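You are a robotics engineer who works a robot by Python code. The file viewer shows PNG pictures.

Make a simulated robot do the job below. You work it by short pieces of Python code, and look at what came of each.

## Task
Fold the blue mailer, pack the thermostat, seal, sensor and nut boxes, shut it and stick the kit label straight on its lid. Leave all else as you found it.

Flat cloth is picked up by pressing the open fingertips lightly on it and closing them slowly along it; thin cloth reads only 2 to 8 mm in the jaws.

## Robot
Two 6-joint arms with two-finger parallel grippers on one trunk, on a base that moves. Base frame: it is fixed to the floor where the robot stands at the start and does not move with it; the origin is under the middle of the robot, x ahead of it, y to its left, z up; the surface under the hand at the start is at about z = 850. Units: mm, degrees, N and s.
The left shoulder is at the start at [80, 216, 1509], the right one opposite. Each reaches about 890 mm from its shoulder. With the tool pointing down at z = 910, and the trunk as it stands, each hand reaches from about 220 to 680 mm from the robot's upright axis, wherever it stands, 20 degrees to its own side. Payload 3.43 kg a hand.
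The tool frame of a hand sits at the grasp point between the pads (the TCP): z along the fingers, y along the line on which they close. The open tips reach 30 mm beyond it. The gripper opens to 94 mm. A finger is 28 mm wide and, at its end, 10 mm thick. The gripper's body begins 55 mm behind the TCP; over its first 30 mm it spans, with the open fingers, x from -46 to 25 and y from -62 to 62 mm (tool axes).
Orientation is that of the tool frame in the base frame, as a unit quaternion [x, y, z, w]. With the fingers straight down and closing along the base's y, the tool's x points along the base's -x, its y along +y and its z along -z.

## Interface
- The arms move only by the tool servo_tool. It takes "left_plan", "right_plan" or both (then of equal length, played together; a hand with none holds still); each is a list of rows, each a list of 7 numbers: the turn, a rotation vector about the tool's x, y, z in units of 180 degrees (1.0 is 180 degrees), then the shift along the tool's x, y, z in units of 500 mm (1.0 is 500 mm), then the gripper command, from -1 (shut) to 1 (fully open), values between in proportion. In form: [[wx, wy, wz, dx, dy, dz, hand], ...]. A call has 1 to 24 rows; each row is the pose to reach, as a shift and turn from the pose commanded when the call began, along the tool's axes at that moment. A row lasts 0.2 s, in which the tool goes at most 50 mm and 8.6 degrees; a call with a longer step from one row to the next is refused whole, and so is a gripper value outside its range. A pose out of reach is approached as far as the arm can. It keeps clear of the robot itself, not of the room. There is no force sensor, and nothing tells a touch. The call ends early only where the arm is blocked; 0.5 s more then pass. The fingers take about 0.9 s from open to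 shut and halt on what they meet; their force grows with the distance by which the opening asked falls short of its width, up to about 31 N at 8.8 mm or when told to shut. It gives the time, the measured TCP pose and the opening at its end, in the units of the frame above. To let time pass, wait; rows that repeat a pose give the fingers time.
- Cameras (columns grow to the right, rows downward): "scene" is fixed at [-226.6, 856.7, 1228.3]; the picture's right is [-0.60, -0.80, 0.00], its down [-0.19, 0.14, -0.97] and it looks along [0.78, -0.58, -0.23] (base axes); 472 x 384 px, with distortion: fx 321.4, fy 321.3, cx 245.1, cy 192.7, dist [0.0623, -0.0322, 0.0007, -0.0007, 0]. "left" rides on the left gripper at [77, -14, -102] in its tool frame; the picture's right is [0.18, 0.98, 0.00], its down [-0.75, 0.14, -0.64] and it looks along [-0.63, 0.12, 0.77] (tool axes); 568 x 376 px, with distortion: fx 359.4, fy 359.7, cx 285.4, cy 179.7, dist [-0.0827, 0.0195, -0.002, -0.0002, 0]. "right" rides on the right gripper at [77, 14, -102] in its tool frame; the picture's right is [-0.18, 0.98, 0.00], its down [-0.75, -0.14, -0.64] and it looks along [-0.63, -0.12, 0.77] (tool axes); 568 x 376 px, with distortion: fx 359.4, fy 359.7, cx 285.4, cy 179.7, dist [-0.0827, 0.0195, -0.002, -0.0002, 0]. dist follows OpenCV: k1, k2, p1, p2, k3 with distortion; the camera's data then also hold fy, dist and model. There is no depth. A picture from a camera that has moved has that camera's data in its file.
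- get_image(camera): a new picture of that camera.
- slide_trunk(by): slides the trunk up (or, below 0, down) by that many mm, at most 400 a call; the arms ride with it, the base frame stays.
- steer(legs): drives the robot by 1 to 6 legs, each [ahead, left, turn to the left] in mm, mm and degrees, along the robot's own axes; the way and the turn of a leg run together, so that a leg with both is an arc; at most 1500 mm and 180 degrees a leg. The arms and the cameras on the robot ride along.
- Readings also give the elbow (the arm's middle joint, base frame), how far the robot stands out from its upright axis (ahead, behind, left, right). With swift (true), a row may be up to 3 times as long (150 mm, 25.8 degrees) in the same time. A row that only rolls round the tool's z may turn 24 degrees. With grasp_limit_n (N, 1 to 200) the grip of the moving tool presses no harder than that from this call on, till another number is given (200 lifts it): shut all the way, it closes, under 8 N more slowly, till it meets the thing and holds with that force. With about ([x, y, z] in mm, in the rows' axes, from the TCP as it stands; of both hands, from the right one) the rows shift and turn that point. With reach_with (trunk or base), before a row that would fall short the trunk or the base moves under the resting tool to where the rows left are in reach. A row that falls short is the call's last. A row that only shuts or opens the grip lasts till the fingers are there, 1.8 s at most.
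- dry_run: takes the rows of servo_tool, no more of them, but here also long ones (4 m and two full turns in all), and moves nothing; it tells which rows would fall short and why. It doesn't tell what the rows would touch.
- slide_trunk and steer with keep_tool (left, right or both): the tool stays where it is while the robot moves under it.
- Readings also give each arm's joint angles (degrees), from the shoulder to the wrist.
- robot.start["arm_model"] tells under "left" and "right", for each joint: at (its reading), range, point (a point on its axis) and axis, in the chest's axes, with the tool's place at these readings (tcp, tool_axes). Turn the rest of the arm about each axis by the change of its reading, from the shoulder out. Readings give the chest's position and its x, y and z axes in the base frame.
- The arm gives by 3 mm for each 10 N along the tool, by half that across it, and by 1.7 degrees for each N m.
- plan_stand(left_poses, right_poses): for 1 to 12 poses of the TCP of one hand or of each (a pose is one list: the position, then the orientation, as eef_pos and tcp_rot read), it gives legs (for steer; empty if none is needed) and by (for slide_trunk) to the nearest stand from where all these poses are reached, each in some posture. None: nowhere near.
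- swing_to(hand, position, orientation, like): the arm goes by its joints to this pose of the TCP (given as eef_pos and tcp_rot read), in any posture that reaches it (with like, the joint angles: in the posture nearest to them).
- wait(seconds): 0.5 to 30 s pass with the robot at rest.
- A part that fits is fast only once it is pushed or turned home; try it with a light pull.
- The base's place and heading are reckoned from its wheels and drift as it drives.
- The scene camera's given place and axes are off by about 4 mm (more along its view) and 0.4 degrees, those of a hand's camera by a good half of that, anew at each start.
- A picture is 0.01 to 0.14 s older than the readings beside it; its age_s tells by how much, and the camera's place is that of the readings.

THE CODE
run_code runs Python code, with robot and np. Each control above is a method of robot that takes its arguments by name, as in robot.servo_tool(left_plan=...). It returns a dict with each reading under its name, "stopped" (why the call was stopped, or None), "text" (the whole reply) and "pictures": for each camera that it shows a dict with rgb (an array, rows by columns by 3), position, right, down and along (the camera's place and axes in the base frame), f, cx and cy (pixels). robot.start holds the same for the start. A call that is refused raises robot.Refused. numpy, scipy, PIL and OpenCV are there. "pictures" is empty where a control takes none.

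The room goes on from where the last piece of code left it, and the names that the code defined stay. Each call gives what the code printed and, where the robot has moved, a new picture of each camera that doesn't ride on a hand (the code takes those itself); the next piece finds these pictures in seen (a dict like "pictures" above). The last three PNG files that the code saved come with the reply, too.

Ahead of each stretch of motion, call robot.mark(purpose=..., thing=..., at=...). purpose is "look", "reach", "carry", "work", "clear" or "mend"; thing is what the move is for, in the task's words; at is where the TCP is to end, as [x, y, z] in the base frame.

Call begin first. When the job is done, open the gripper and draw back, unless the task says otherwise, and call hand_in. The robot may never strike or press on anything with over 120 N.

Request:
begin()

```text
The code runs in /workdir/runs/start0.
time: 0.0
left_eef_pos: [268.8, 693.1, 1034.3]
left_tcp_rot: [0.0, 1.0, 0.0, 0.0]
left_gripper_width: 94.1
left_joint angles: [68.4, 26.8, 0.0, 76.7, 0.0, -103.5, -68.4]
left_elbow: [156.0, 398.7, 1200.5]
right_eef_pos: [568.8, -369.9, 1035.4]
right_tcp_rot: [0.0, 1.0, -0.001, 0.001]
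right_gripper_width: 94.1
right_joint angles: [17.5, 26.7, 0.0, 76.9, 0.0, -103.5, -17.5]
right_elbow: [265.0, -275.3, 1201.6]
trunk travel left (down, up): [-840.0, 0.0]
robot x, y, heading: [-2.9, 0.8, 0.2]
stands out: [618.0, 332.0, 756.0, 432.0]
chest position: [1.2, -0.3, 1507.3]
chest axes: [[1.0, 0.0, -0.0002], [0.0, 1.0, -0.0001], [0.0002, 0.0001, 1.0]]
at 0 s; pictures: scene
```

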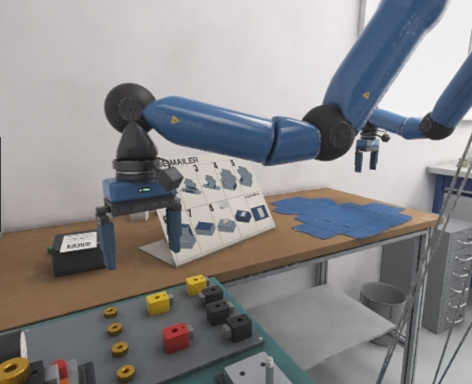

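```python
from PIL import Image
import cv2, json
def save(p,name,scale=2):
    im=Image.fromarray(p['rgb']); im=im.resize((int(im.width*scale),int(im.height*scale)),Image.LANCZOS); im.save(name)
P={}
for c in ['scene','left','right']:
    r=robot.get_image(camera=c)
    P[c]=r['pictures'][c]
    save(P[c],c+'.png',3 if c=='scene' else 2)
    print({k:v for k,v in P[c].items() if k!='rgb'})
print(r['text'])
print(robot.start['arm_model'])
print(robot.start.keys())
```

```text
{'position': array([-226.6,  856.7, 1228.3]), 'right': array([-0.5968, -0.8024,  0.    ]), 'down': array([-0.1851,  0.1377, -0.973 ]), 'along': array([ 0.7808, -0.5807, -0.2307]), 'f': 321.4, 'cx': 245.1, 'cy': 192.7, 'fy': 321.3, 'dist': array([ 0.0623, -0.0322,  0.0007, -0.0007,  0.    ]), 'model': 'radial', 'age_s': 0.071}
{'position': array([ 192.9,  679.9, 1137.3]), 'right': array([-0.1852,  0.9827,  0.0018]), 'down': array([0.7535, 0.1408, 0.6422]), 'along': array([ 0.6308,  0.1202, -0.7665]), 'f': 359.4, 'cx': 285.4, 'cy': 179.7, 'fy': 359.7, 'dist': array([-0.0827,  0.0195, -0.002 , -0.0002,  0.    ]), 'model': 'radial', 'age_s': 0.092}
{'position': array([ 492.6, -354.1, 1136.6]), 'right': array([ 0.1847,  0.9828, -0.0022]), 'down': array([ 0.7516, -0.1398,  0.6447]), 'along': array([ 0.6333, -0.1207, -0.7644]), 'f': 359.4, 'cx': 285.4, 'cy': 179.7, 'fy': 359.7, 'dist': array([-0.0827,  0.0195, -0.002 , -0.0002,  0.    ]), 'model': 'radial', 'age_s': 0.079}
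taken
{'left': {'at': [68.41, 26.8, 0.0, 76.7, 0.0, -103.5, -68.41], 'range': [[-107.0, 107.0], [-66.0, 124.0], [0.0, 0.0], [2.0, 147.0], [-164.0, 164.0], [-115.0, 115.0], [-172.0, 172.0]], 'point': [[79.7, 215.5, 102.1], [79.7, 215.5, 0.2], [97.8, 261.1, -96.8], [152.1, 398.2, -306.6], [191.6, 498.1, -318.8], [268.9, 693.4, -268.3], [268.9, 693.4, -338.3]], 'axis': [[-0.0002, -0.0001, 1.0], [0.9298, -0.368, 0.0002], [0.0, 0.0, 0.0], [0.9298, -0.368, 0.0002], [-0.3578, -0.9041, -0.2336], [0.9298, -0.368, 0.0001], [-0.0002, -0.0002, 1.0]], 'slides': [False, False, False, False, False, False, False], 'tcp': [268.9, 693.4, -473.3], 'tool_axes': [[-1.0, 0.0, -0.0002], [0.0, 1.0, 0.0002], [0.0002, 0.0002, -1.0]]}, 'right': {'at': [17.52, 26.72, 0.0, 76.93, -0.04, -103.5, -17.53], 'range': [[-107.0, 107.0], [-66.0, 124.0], [0.0, 0.0], [2.0, 147.0], [-164.0, 164.0], [-115.0, 115.0], [-172.0, 172.0]], 'point': [[79.7, -215.7, 102.1], [79.7, -215.7, 0.2], [126.3, -230.5, -96.9], [266.7, -274.7, -306.8], [369.2, -307.1, -318.8], [569.3, -370.3, -267.8], [569.5, -370.4, -337.8]], 'axis': [[0.0002, 0.0001, -1.0], [-0.3011, -0.9536, -0.0001], [0.0, 0.0, 0.0], [-0.3011, -0.9536, -0.0001], [0.9266, -0.2926, 0.2362], [-0.3012, -0.9536, 0.0006], [0.0025, -0.0014, -1.0]], 'slides': [False, False, False, False, False, False, False], 'tcp': [569.8, -370.6, -472.8], 'tool_axes': [[-1.0, 0.0, -0.0025], [0.0, 1.0, -0.0014], [0.0025, -0.0014, -1.0]]}}
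dict_keys(['stopped', 'text', 'time', 'left_eef_pos', 'left_tcp_rot', 'left_gripper_width', 'left_joint angles', 'left_elbow', 'right_eef_pos', 'right_tcp_rot', 'right_gripper_width', 'right_joint angles', 'right_elbow', 'trunk travel left (down, up)', 'robot x, y, heading', 'stands out', 'chest position', 'chest axes', 'pictures', 'arm_model'])
at 0 s; pictures: scene.png, left.png, right.png
```

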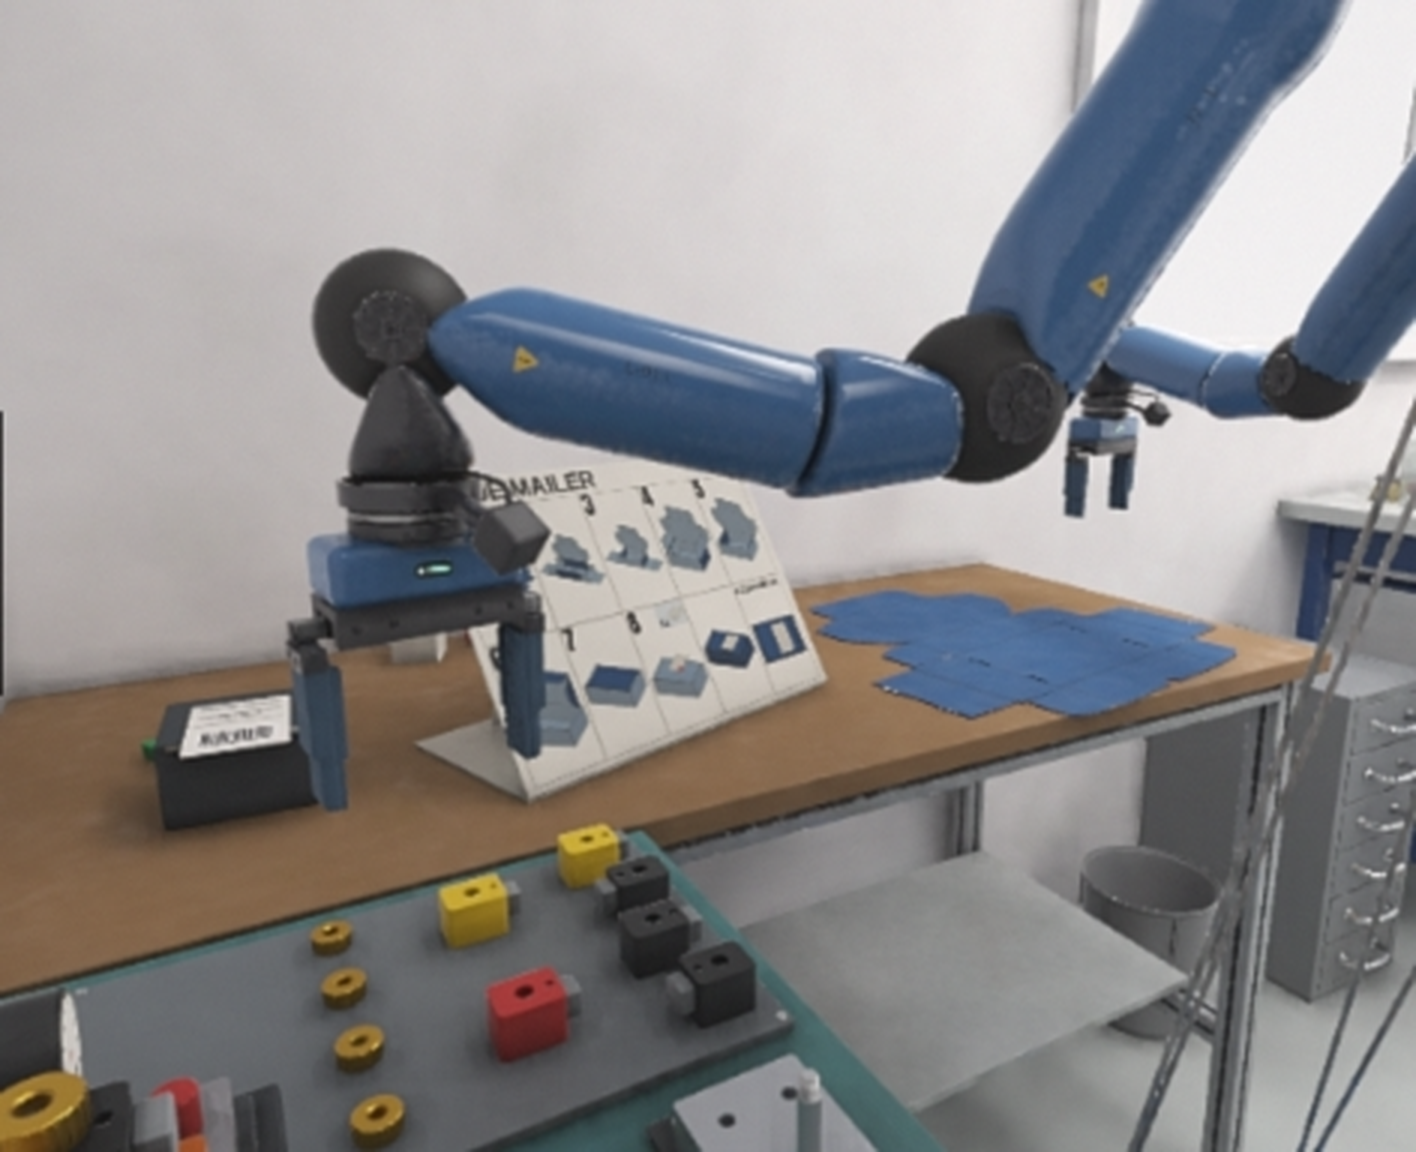

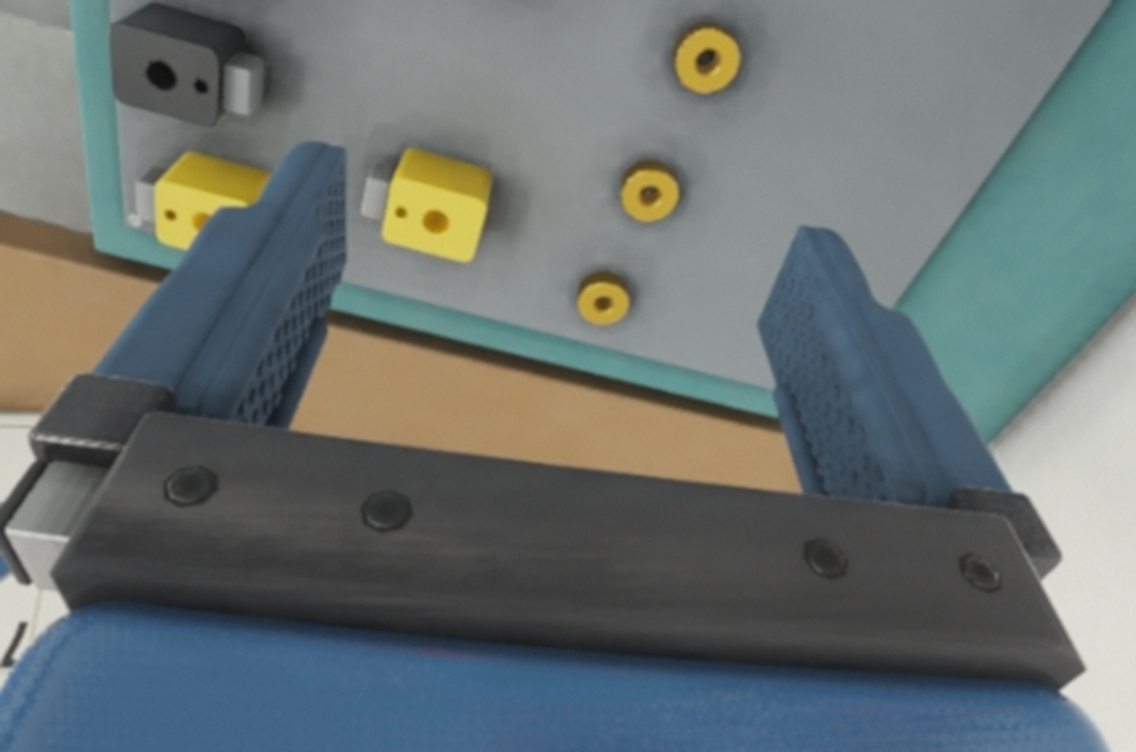

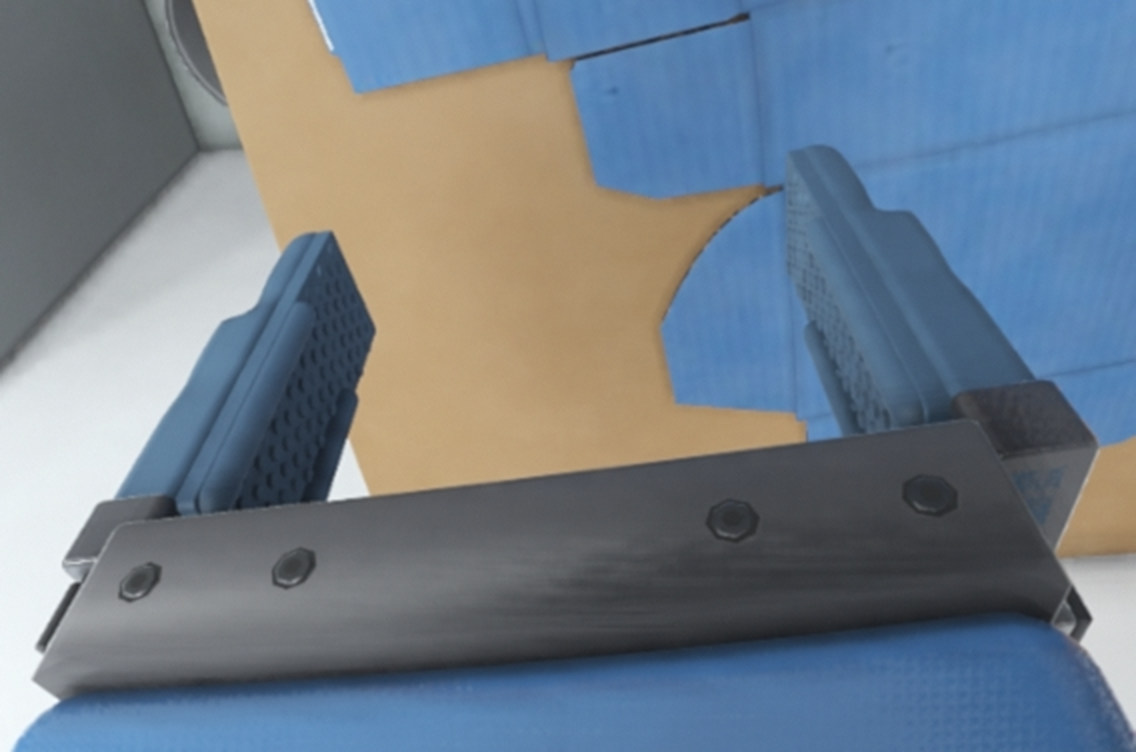

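```python
from scipy.spatial.transform import Rotation as R, Slerp
def K(p): return np.array([[p['f'],0,p['cx']],[0,p.get('fy',p['f']),p['cy']],[0,0,1.]])
def Rc(p): return np.array([p['right'],p['down'],p['along']]).T
def ray(p,uv):
    uv=np.array(uv,float).reshape(-1,1,2)
    n=cv2.undistortPointsIter(uv,K(p),np.array(p['dist']),None,None,(3,50,1e-9)).reshape(-1,2)
    d=np.c_[n,np.ones(len(n))]@Rc(p).T
    return d/np.linalg.norm(d,axis=1,keepdims=True)
def hit(p,uv,z=850):
    d=ray(p,uv); o=np.array(p['position'])
    t=(z-o[2])/d[:,2]
    return o+d*t[:,None]
def proj(p,X):
    X=np.array(X,float).reshape(-1,3)
    Xc=(X-np.array(p['position']))@Rc(p)
    uv,_=cv2.projectPoints(Xc,np.zeros(3),np.zeros(3),K(p),np.array(p['dist']))
    uv=uv.reshape(-1,2); uv[Xc[:,2]<=1]=np.nan
    return uv
def ortho(p,x0,x1,y0,y1,z=850,s=2.0,grid=50,name=None):
    # top view: up=+x, left=+y
    H=int((x1-x0)*s);W=int((y1-y0)*s)
    xs=x1-(np.arange(H)+.5)/s; ys=y1-(np.arange(W)+.5)/s
    X,Y=np.meshgrid(xs,ys,indexing='ij')
    Pn=np.stack([X,Y,np.full_like(X,z)],-1).reshape(-1,3)
    Xc=(Pn-np.array(p['position']))@Rc(p)
    a=Xc[:,0]/Xc[:,2]; b=Xc[:,1]/Xc[:,2]; r2=a*a+b*b
    k1,k2,p1,p2,k3=p['dist']
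    f=1+k1*r2+k2*r2*r2
    u=(a*f+2*p1*a*b+p2*(r2+2*a*a))*p['f']+p['cx']; v=(b*f+p1*(r2+2*b*b)+2*p2*a*b)*p['fy']+p['cy']
    bad=(Xc[:,2]<1)|(r2>1.5); u[bad]=-10
    im=cv2.remap(p['rgb'],u.reshape(H,W).astype(np.float32),v.reshape(H,W).astype(np.float32),cv2.INTER_CUBIC)
    im=np.ascontiguousarray(im)
    if grid:
        ov=im.copy()
        for x in np.arange(np.ceil(x0/grid)*grid,x1,grid):
            r_=int((x1-x)*s); cv2.line(ov,(0,r_),(W,r_),(255,255,0),1); cv2.putText(im,str(int(x)),(2,r_-2),0,0.45,(255,0,0),1);cv2.putText(ov,str(int(x)),(2,r_-2),0,0.45,(255,0,0),1)
        for y in np.arange(np.ceil(y0/grid)*grid,y1,grid):
            c=int((y1-y)*s); cv2.line(ov,(c,0),(c,H),(255,255,0),1); cv2.putText(im,str(int(y)),(c+2,12),0,0.45,(255,0,0),1);cv2.putText(ov,str(int(y)),(c+2,12),0,0.45,(255,0,0),1)
        im=cv2.addWeighted(ov,0.35,im,0.65,0)
    if name: Image.fromarray(im).save(name)
    return im
def crop(p,u0,v0,u1,v1,s,name,rot=False):
    im=Image.fromarray(p['rgb'][v0:v1,u0:u1]).resize((int((u1-u0)*s),int((v1-v0)*s)),Image.BICUBIC)
    if rot: im=im.rotate(180)
    im.save(name)
ortho(P['scene'],100,1100,-700,900,s=0.9,grid=100,name='a.png')
ortho(P['right'],300,950,-700,-50,s=1.6,name='b.png')
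crop(P['scene'],120,140,300,280,7,'c.png')
```

```text
at 0 s; pictures: a.png, b.png, c.png
```

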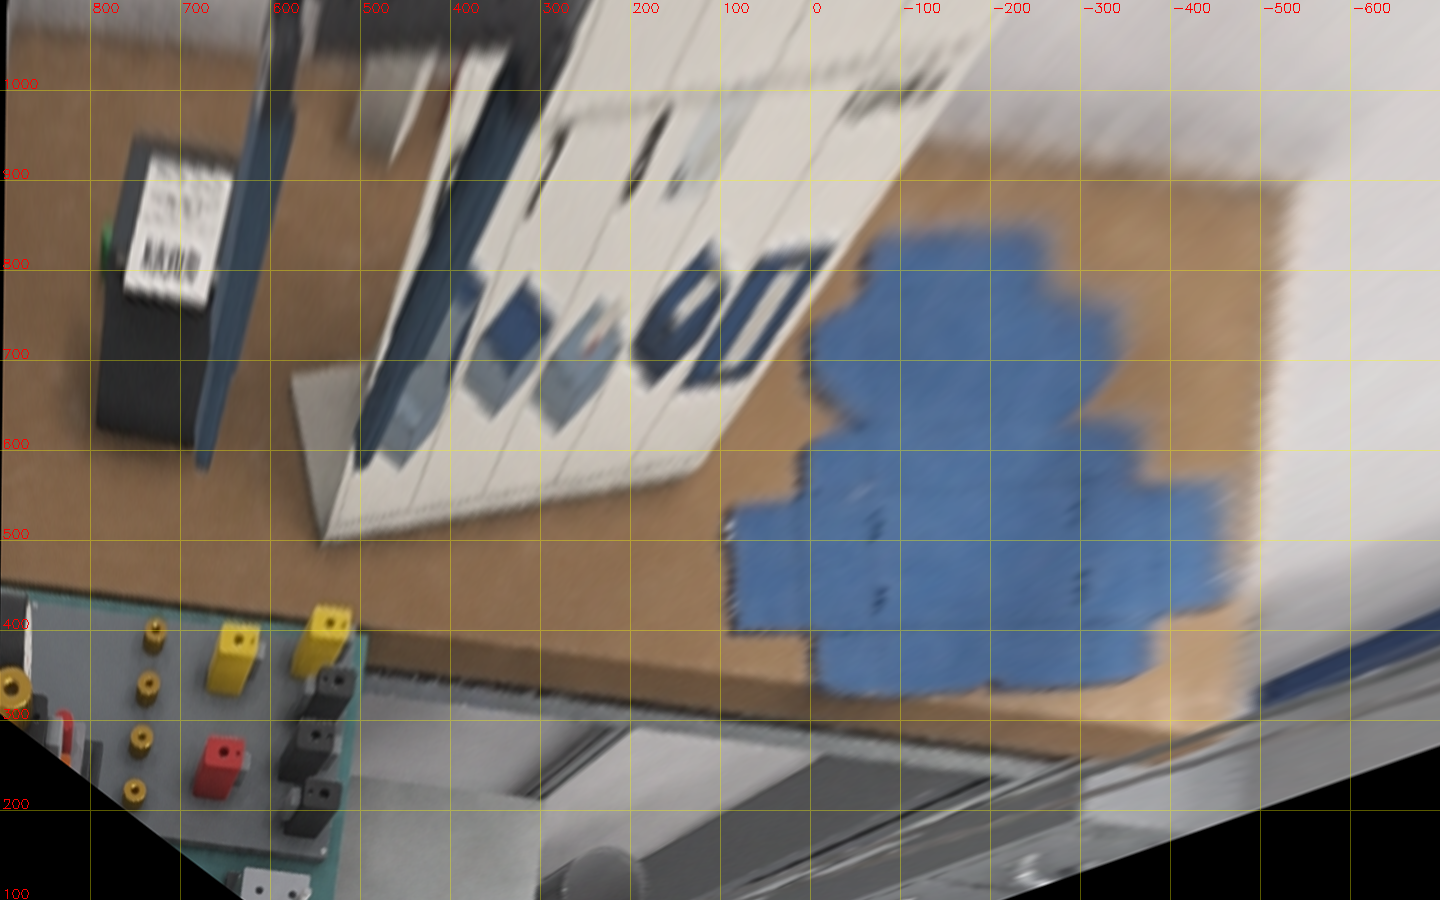

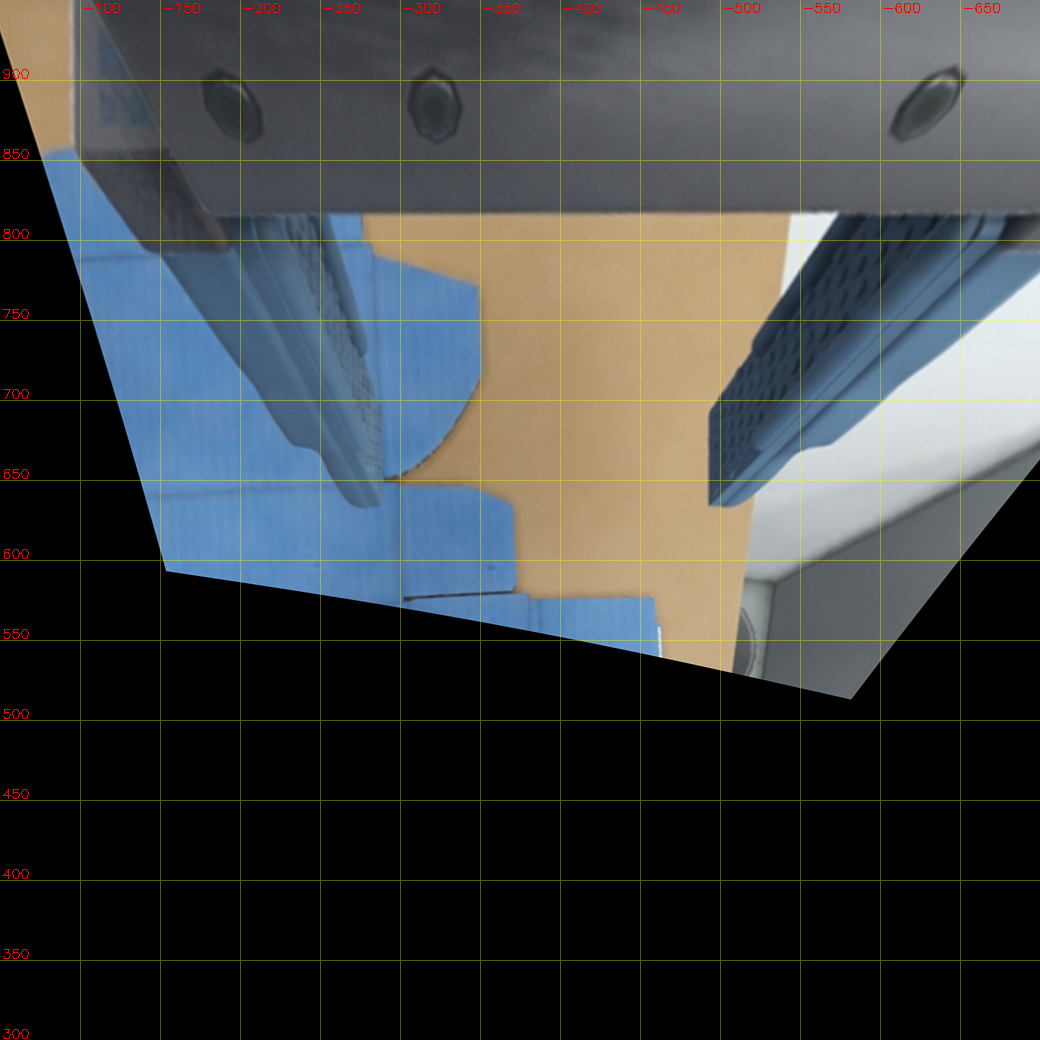

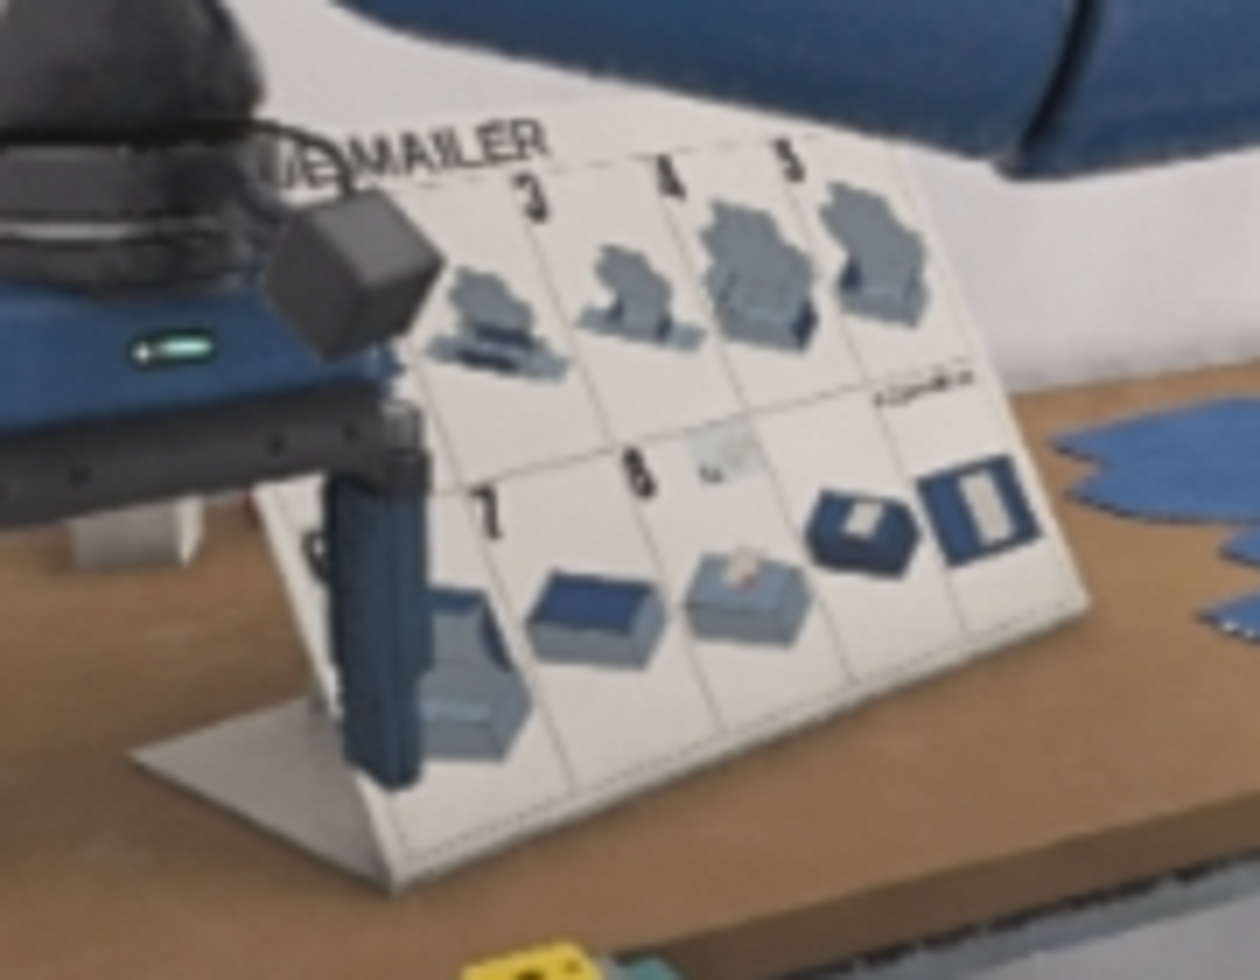

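```python
S={'last':robot.start}
CMD={}
def upd(r):
    S['last']=r
def meas(h):
    r=S['last']; return np.array(r[h+'_eef_pos'],float),R.from_quat(r[h+'_tcp_rot'])
GR={'left':1.0,'right':1.0}
for h in ['left','right']: CMD[h]=meas(h)
def sync(h=None):
    for k in ([h] if h else ['left','right']): CMD[k]=meas(k)
DOWN=R.from_quat([0,1,0,0])
def Rz(a): return R.from_euler('z',a,degrees=True)
def Ry(a): return R.from_euler('y',a,degrees=True)
def Rx(a): return R.from_euler('x',a,degrees=True)
def gw(w): return float(np.clip(w/94*2-1,-1,1))
def frame(z,y):
    z=np.array(z,float);z/=np.linalg.norm(z);y=np.array(y,float);y-=z*(y@z);y/=np.linalg.norm(y)
    return R.from_matrix(np.array([np.cross(y,z),y,z]).T)
# ---- arm model
AM=robot.start['arm_model']
def fk(h,q,chest=None):
    m=AM[h]; Rr=np.eye(3); t=np.zeros(3); pts=[]
    for i in range(7):
        a=np.array(m['axis'][i]); p=np.array(m['point'][i])
        pts.append(Rr@p+t)
        if np.linalg.norm(a)<.5: continue
        Ri=R.from_rotvec(a/np.linalg.norm(a)*np.radians(q[i]-m['at'][i])).as_matrix()
        t=t+Rr@(p-Ri@p); Rr=Rr@Ri
    tcp=Rr@np.array(m['tcp'])+t; A=Rr@np.array(m['tool_axes']).T
    if chest is None: chest=(np.array(S['last']['chest position']),np.array(S['last']['chest axes']).T)
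    c,C=chest
    return C@tcp+c,R.from_matrix(C@A),np.array(pts)@C.T+c
from scipy.optimize import least_squares
IDX=[0,1,3,4,5,6]
def ik(h,p,r,q0=None,chest=None):
    if q0 is None: q0=S['last'][h+'_joint angles']
    rg=np.array(AM[h]['range'])[IDX]
    def full(x):
        q=np.zeros(7);q[IDX]=x;return q
    def f(x):
        pp,rr,_=fk(h,full(x),chest); return np.r_[pp-p,(rr*r.inv()).as_rotvec()*200]
    x0=np.clip(np.array(q0)[IDX],rg[:,0]+.01,rg[:,1]-.01)
    s=least_squares(f,x0,bounds=(rg[:,0],rg[:,1]),xtol=1e-6,ftol=1e-6,max_nfev=60)
    return full(s.x),np.linalg.norm(s.fun)
def densify(start,wps,v=45,w=7.5,ease=True,n=None,smooth=0):
    """start=(p,r,g); wps list of (p,r,g[,v]); returns list of poses, one a row"""
    Ps=[np.array(start[0],float)];Rs=[start[1]];Gs=[start[2]];T=[0]
    for wp in wps:
        p=Ps[-1] if wp[0] is None else np.array(wp[0],float); r=Rs[-1] if wp[1] is None else wp[1]; g=Gs[-1] if wp[2] is None else wp[2]
        vv=wp[3] if len(wp)>3 else v
        d=max(np.linalg.norm(p-Ps[-1])/vv,np.degrees((Rs[-1].inv()*r).magnitude())/(w*min(1,max(vv/v,0.5))),abs(g-Gs[-1])/0.5,1e-3)
        Ps.append(p);Rs.append(r);Gs.append(g);T.append(T[-1]+d)
    T=np.array(T);Ps=np.array(Ps); sl=Slerp(T,R.concatenate(Rs))
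    N=int(np.ceil(T[-1]+(1.0 if ease else 0)-1e-6)); N=max(N,1)
    if n: N=max(N,n)
    wt=np.ones(N)
    if ease and N>=3: wt[0]=wt[-1]=0.5
    ts=np.minimum(np.cumsum(wt)/wt.sum()*T[-1],T[-1])
    out=[(np.array([np.interp(t,T,Ps[:,k]) for k in range(3)]),sl(t),float(np.interp(t,T,Gs))) for t in ts]
    return out
def rows_of(h,poses):
    p0,r0=CMD[h]
    return [list(map(float,np.r_[(r0.inv()*r).as_rotvec()/np.pi,r0.inv().apply(p-p0)/500,np.clip(g,-1,1)])) for p,r,g in poses]
def brief(r):
    s='t=%.1f stop=%s'%(r['time'],r['stopped'])
    for h in ['left','right']:
        p,rr=meas(h); s+='\n %s %s w=%.1f err=%s %.1fdeg q=%s'%(h[0],np.round(p,1),r[h+'_gripper_width'],np.round(p-CMD[h][0],1),np.degrees((rr*CMD[h][1].inv()).magnitude()),np.round(r[h+'_joint angles'],0))
    print(s)
def play(L=None,Rr=None,quiet=False,**kw):
    plans={k:list(v) for k,v in (('left',L),('right',Rr)) if v}
    N=max(len(v) for v in plans.values())
    for v in plans.values(): v+= [v[-1]]*(N-len(v))
    nch=int(np.ceil(N/24)); b=np.linspace(0,N,nch+1).round().astype(int)
    for i in range(nch):
        ch={h:v[b[i]:b[i+1]] for h,v in plans.items()}
        r=robot.servo_tool(**{h+'_plan':rows_of(h,c) for h,c in ch.items()},**kw)
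        upd(r)
        for h,c in ch.items(): CMD[h]=(c[-1][0],c[-1][1]); GR[h]=c[-1][2]
        if r['stopped']:
            print(r['text']); brief(r)
            for h in ch: sync(h)
            raise RuntimeError('stopped: %s'%r['stopped'])
    if not quiet: brief(r)
    return r
def path(h,wps,**k): return densify((CMD[h][0],CMD[h][1],GR[h]),wps,**k)
def go(L=None,Rr=None,v=45,w=7.5,ease=True,**kw):
    n=max(len(path(h,x,v=v,w=w,ease=ease)) for h,x in (('left',L),('right',Rr)) if x)
    return play(path('left',L,v=v,w=w,ease=ease,n=n) if L else None,path('right',Rr,v=v,w=w,ease=ease,n=n) if Rr else None,**kw)
def check(h,poses,q0=None,chest=None,every=1,verbose=False):
    q=q0; worst=0; Q=[]
    for i,(p,r,g) in enumerate(poses[::every]+[poses[-1]]):
        q,e=ik(h,p,r,q,chest); worst=max(worst,e); Q.append(q)
        if verbose or e>1: print(i,np.round(p),np.round(q),round(e,1))
    Q=np.array(Q); print(h,'worst',round(worst,1),'min',np.round(Q.min(0)),'max',np.round(Q.max(0)),'maxstep',np.round(np.abs(np.diff(Q,axis=0)).max(),0) if len(Q)>1 else 0)
    return Q
PICS=[]
def pic(c,name=None,s=2):
    r=robot.get_image(camera=c); p=r['pictures'][c]; P[c]=p; PICS.append((c,p))
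    if name:
        im=Image.fromarray(p['rgb']); im=im.resize((int(im.width*s),int(im.height*s)),Image.BICUBIC)
        if c!='scene': im=im.rotate(180)
        im.save(name)
    return p
def un(uv,s=2):  # pixel in the turned, scaled view -> raw pixel
    uv=np.array(uv,float).reshape(-1,2); return np.c_[568-(uv[:,0]+.5)/s-.5,376-(uv[:,1]+.5)/s-.5]
CAM={'left':(np.array([77,-14,-102.]),),'right':(np.array([77,14,-102.]),)}
CAMT={}
for h in ['left','right']:
    p,r=meas(h); CAMT[h]=(r.inv().apply(P[h]['position']-p),r.inv().as_matrix()@Rc(P[h]))
def vcam(h,p,r):
    c=dict(P[h]); c['position']=p+r.apply(CAMT[h][0]); M=r.as_matrix()@CAMT[h][1]; c['right'],c['down'],c['along']=M.T; return c
P0=dict(P)
print(CAMT)
sc=P['scene']
print(hit(sc,[[177,267],[275,226],[139,248]]))
print(hit(sc,[[131,220],[147,220],[55,276],[105,268]]))
# candidate look pose
p=np.array([400,660,1180.]); r=Rz(-25)*Ry(-25)*DOWN
print(r.apply([0,0,1]),proj(vcam('left',p,r),[[950,450,880],[700,720,920],[950,200,880],[950,700,850]]),ik('left',p,r))
p=np.array([350,330,1090.]); r=Rz(2)*Ry(-35)*DOWN
print(proj(vcam('left',p,r),[[495,540,850],[580,120,850],[600,560,1060],[690,140,1060]]),ik('left',p,r))
```

```text
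{'left': (array([  75.9,  -13.2, -103. ]), array([[ 0.1852, -0.7535, -0.6308],
       [ 0.9827,  0.1408,  0.1202],
       [-0.0018, -0.6422,  0.7665]])), 'right': (array([  75.99741641,   15.59741641, -101.38359483]), array([[-1.84697196e-01, -7.52887615e-01, -6.31769695e-01],
       [ 9.82802804e-01, -1.41087615e-01, -1.19169695e-01],
       [ 6.03794392e-04, -6.42914625e-01,  7.65904939e-01]]))}
[[492.90398207 540.06271306 850.        ]
 [579.49896638 124.9850673  850.        ]
 [674.21840547 575.6733268  850.        ]]
[[953.64788035 509.82332188 850.        ]
 [917.73863444 462.67527319 850.        ]
 [628.54655705 792.43878376 850.        ]
 [599.4757518  687.20140974 850.        ]]
[ 0.38302222 -0.1786062  -0.90630779] [[269.02345307 166.15261297]
 [399.60508855  95.37952932]
 [170.20760572 172.0763929 ]
 [386.08553071 146.38394133]] (array([  63.51954379,   35.98501461,    0.        ,   83.87174925,
         28.38824819, -115.        ,  -74.97333   ]), np.float64(5.903437351510327))
[[478.16981758  16.49149185]
 [ 81.97431813 -13.54713572]
 [440.37595239 230.8558535 ]
 [ 84.27093641 194.65522048]] (array([ 36.13811017, -24.64057962,   0.        , 138.62516726,
        18.87744299, -84.22085398, -31.02158366]), np.float64(3.193657555750402e-12))
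at 0 s; pictures: none, as the robot has not moved
```

```python
d=ray(sc,[[157,211],[148,183],[248,160]]); o=sc['position']
e=np.array([86.6,-415,0]);e/=np.linalg.norm(e)
for di,b in zip(d,[[493,540,850],[493,540,850],[579.5,125,850]]): print(o+di*((np.array(b)-o)@e)/(di@e))
p1=np.array([400,630,1130.]); r1=Rz(-18)*Ry(-30)*DOWN
pl=path('left',[(p1,r1,None)]); check('left',pl)
robot.mark(purpose='look',thing='the boxes behind the card and the kit label',at=p1.tolist())
play(pl)
a=pic('left','a.png',2.5); LOOK1=a
```

```text
[567.11482659 555.46588912 985.19235489]
[ 600.00233719  562.32868048 1055.86270621]
[ 704.44073971  151.07197123 1073.89856648]
left worst 0.0 min [  64.   26.    0.   79.    3. -109.  -70.] max [  68.   27.    0.   89.   31. -105.  -69.] maxstep 6.0
t=1.8 stop=None
 l [ 400.8  630.5 1130.1] w=94.1 err=[0.8 0.5 0.1] 0.2deg q=[  64.   27.    0.   89.   32. -108.  -69.]
 r [ 569.  -369.7 1035.2] w=94.1 err=[ 0.2  0.2 -0.2] 0.0deg q=[  18.   27.    0.   77.   -0. -103.  -18.]
at 2 s; pictures: scene, a.png
```

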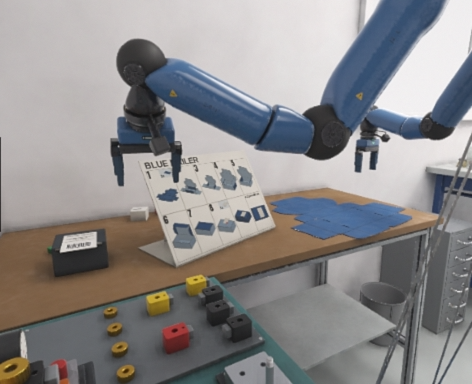

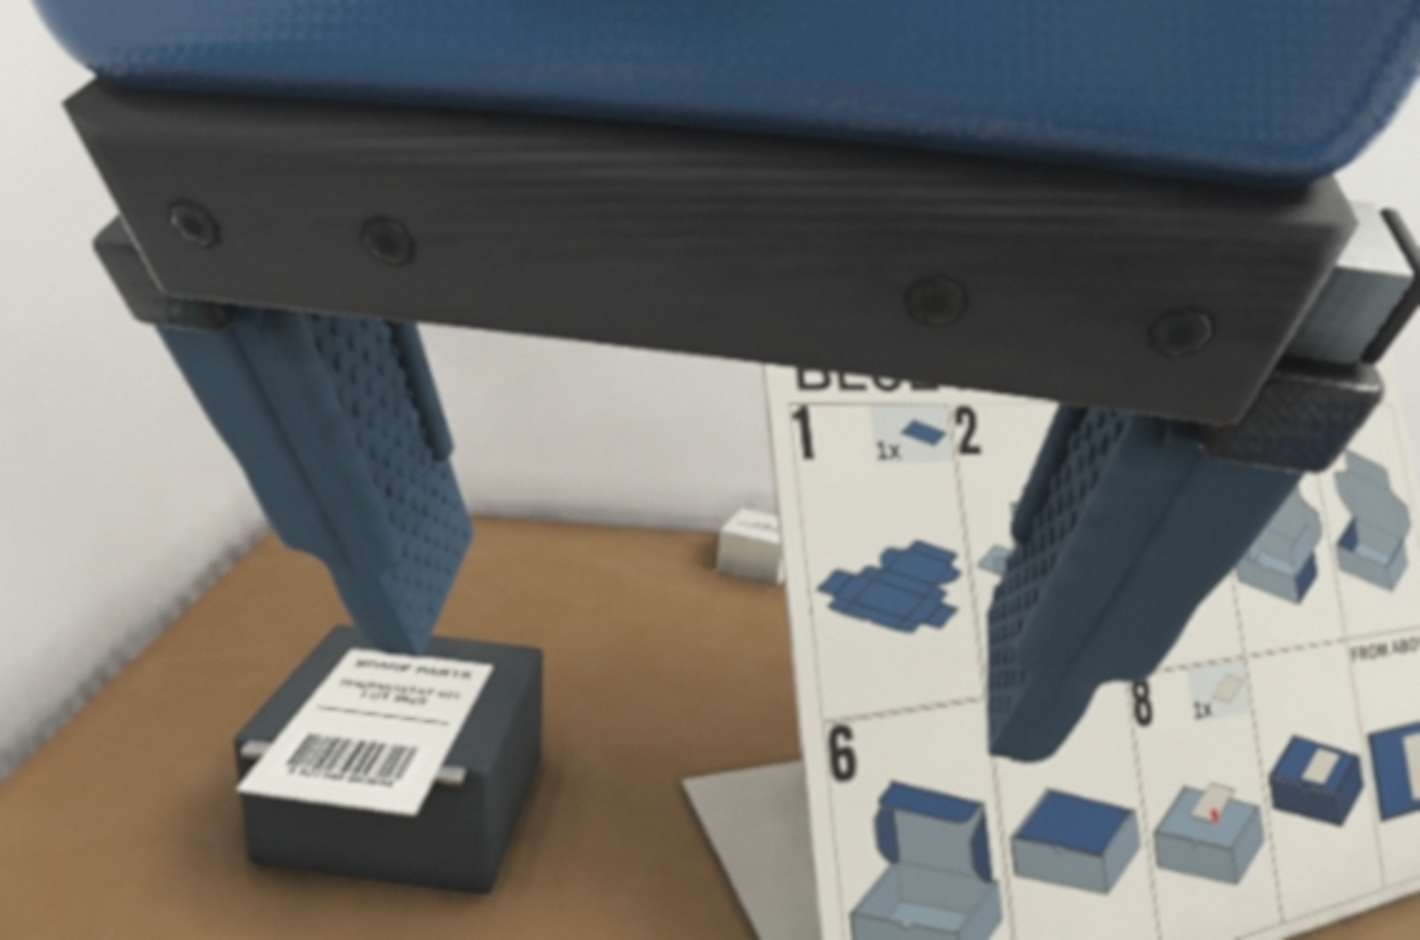

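```python
p1=np.array([395,325,1105.]); r1=Rz(3)*Ry(-36)*DOWN
print(proj(vcam('left',p1,r1),[[493,540,850],[580,125,850],[612,565,1080],[704,151,1080]]))
pl=path('left',[(p1,r1,None)]); check('left',pl)
robot.mark(purpose='look',thing='the instruction card of the blue mailer',at=p1.tolist())
play(pl)
a=pic('left','a.png',2.7); LOOK2=a
s=pic('scene'); crop(s,100,130,300,280,7,'b.png')
```

```text
[[513.26319737 -30.04820006]
 [ 76.20274382 -66.42075958]
 [461.18005246 229.38934496]
 [ 83.36173497 189.64865376]]
left worst 0.0 min [  28.  -18.    0.   95.   14. -108.  -66.] max [ 63.  23.   0. 137.  32. -85. -22.] maxstep 10.0
t=3.8 stop=None
 l [ 393.5  327.3 1106.2] w=94.1 err=[-1.5  2.3  1.2] 0.3deg q=[ 28. -18.   0. 137.  15. -85. -22.]
 r [ 568.9 -369.9 1035.2] w=94.1 err=[ 0.1  0.  -0.2] 0.0deg q=[  18.   27.    0.   77.   -0. -103.  -18.]
at 4 s; pictures: scene, a.png, b.png
```

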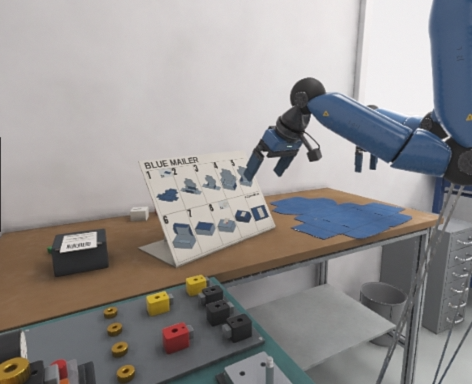

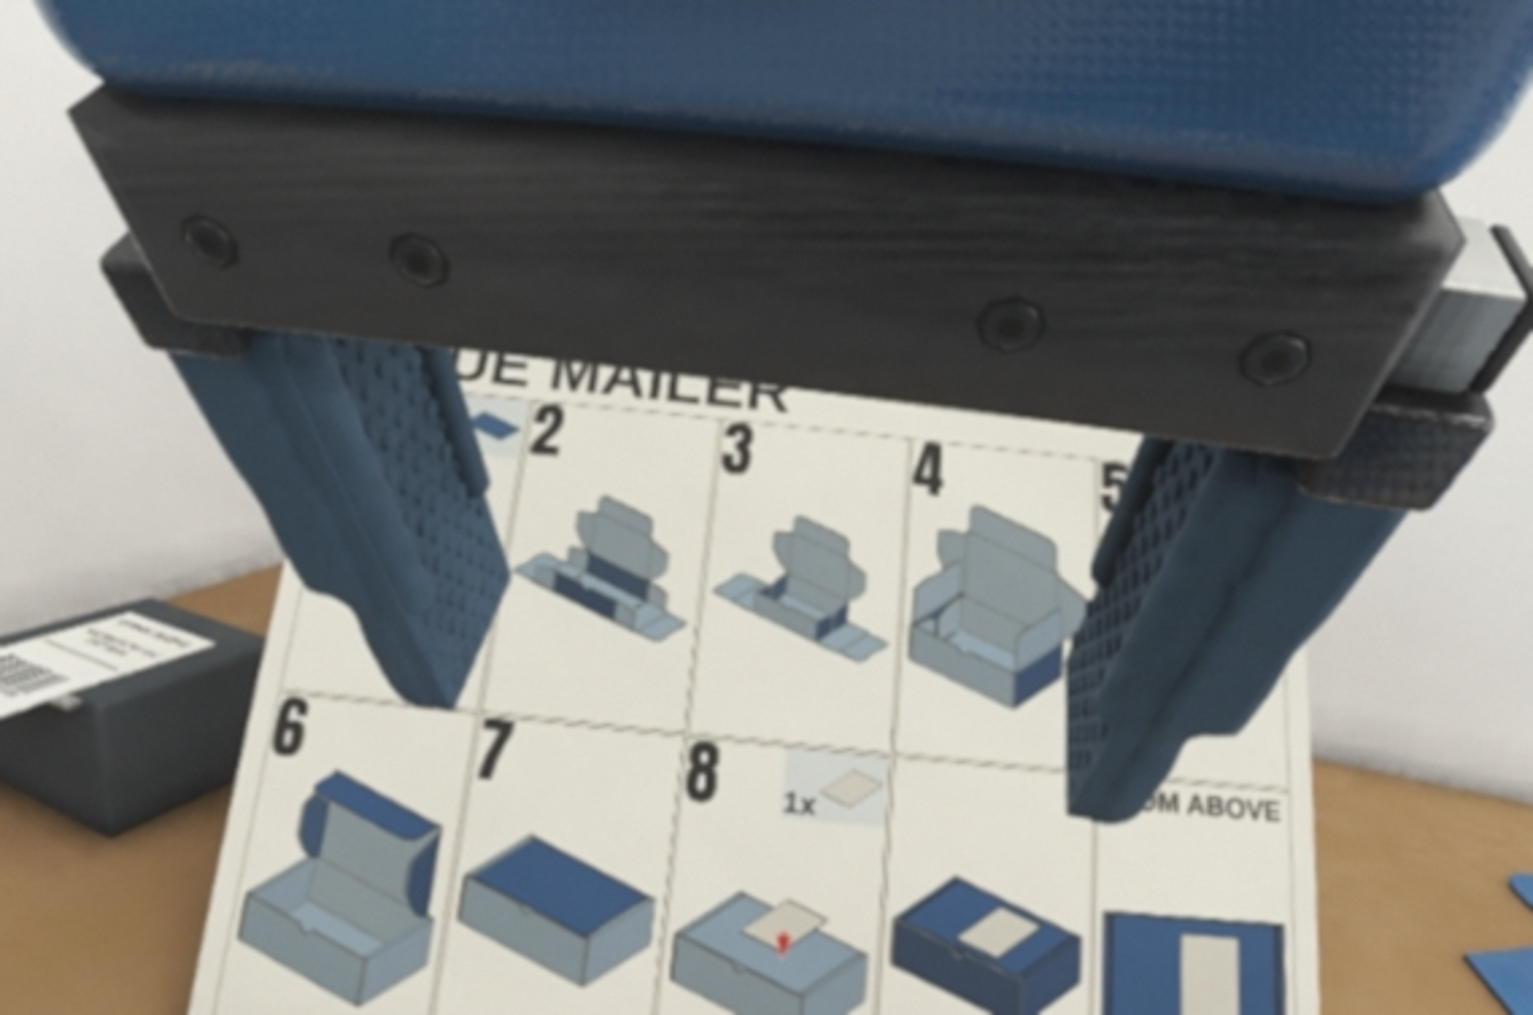

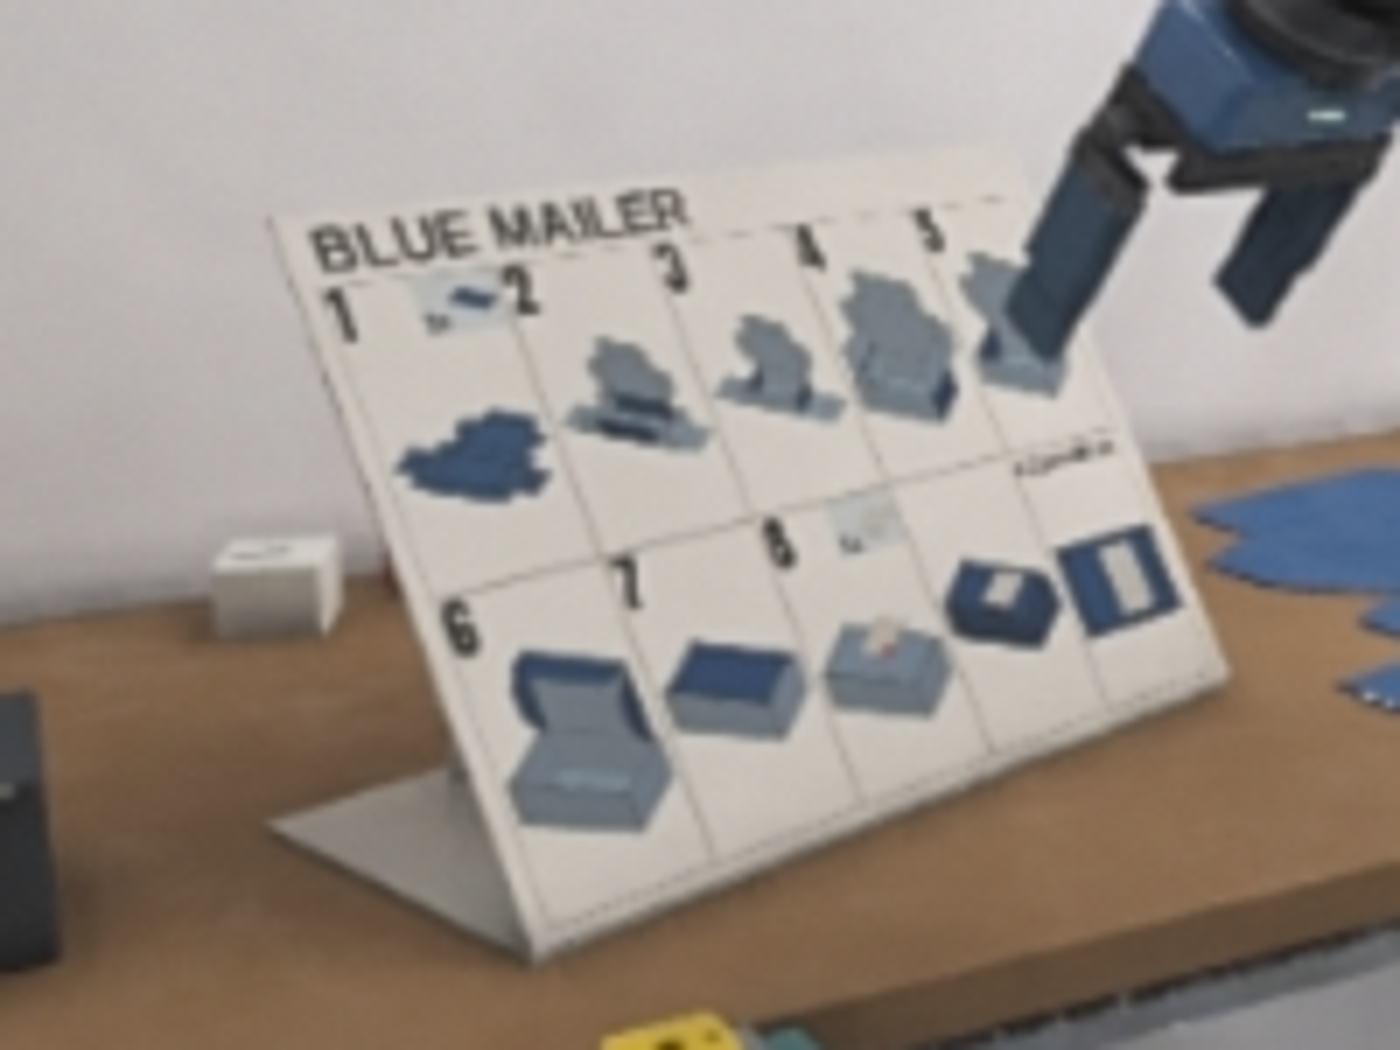

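```python
def rect(p,O,U,V,w,h,s=3,name=None):
    a,b=np.meshgrid((np.arange(int(w*s))+.5)/s,(np.arange(int(h*s))+.5)/s)
    X=np.array(O)+a[...,None]*np.array(U)+b[...,None]*np.array(V)
    uv=proj(p,X.reshape(-1,3)); uv=np.nan_to_num(uv,nan=-10).reshape(a.shape+(2,)).astype(np.float32)
    im=cv2.remap(p['rgb'],uv[...,0],uv[...,1],cv2.INTER_CUBIC)
    if name: Image.fromarray(im).save(name)
    return im
BL=np.array([493,540,850.]); U=e.copy(); Vv=np.array([107,22.3,206.]);Vv/=np.linalg.norm(Vv)
rect(LOOK2,BL+Vv*290-U*20,U,-Vv,470,310,3,'a.png')
crop(s,330,170,472,384,5,'b.png')
print('bin top',hit(s,[[383,294]],300),'leg top',hit(s,[[424,232]],810),'shelf',hit(s,[[395,327],[326,285]],400))
print('table',hit(s,[[443,215],[328,188],[215,274],[330,245]],850))
print(robot.dry_run(left_plan=[[0,0,0,0,0,0.01,1]])['text'])
```

```text
bin top [[ 593.57289111 -671.80705967  300.        ]] leg top [[ 292.47780481 -351.3456609   810.        ]] shelf [[ 341.15458743 -316.46251465  400.        ]
 [ 717.89088264 -353.37933302  400.        ]]
table [[ 292.25761968 -490.47653668  850.        ]
 [ 874.53372255 -522.07838245  850.        ]
 [ 401.51212574  481.89362979  850.        ]
 [ 352.34616372  106.95176232  850.        ]]
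every row is in reach
at 4 s; pictures: scene, a.png, b.png
```

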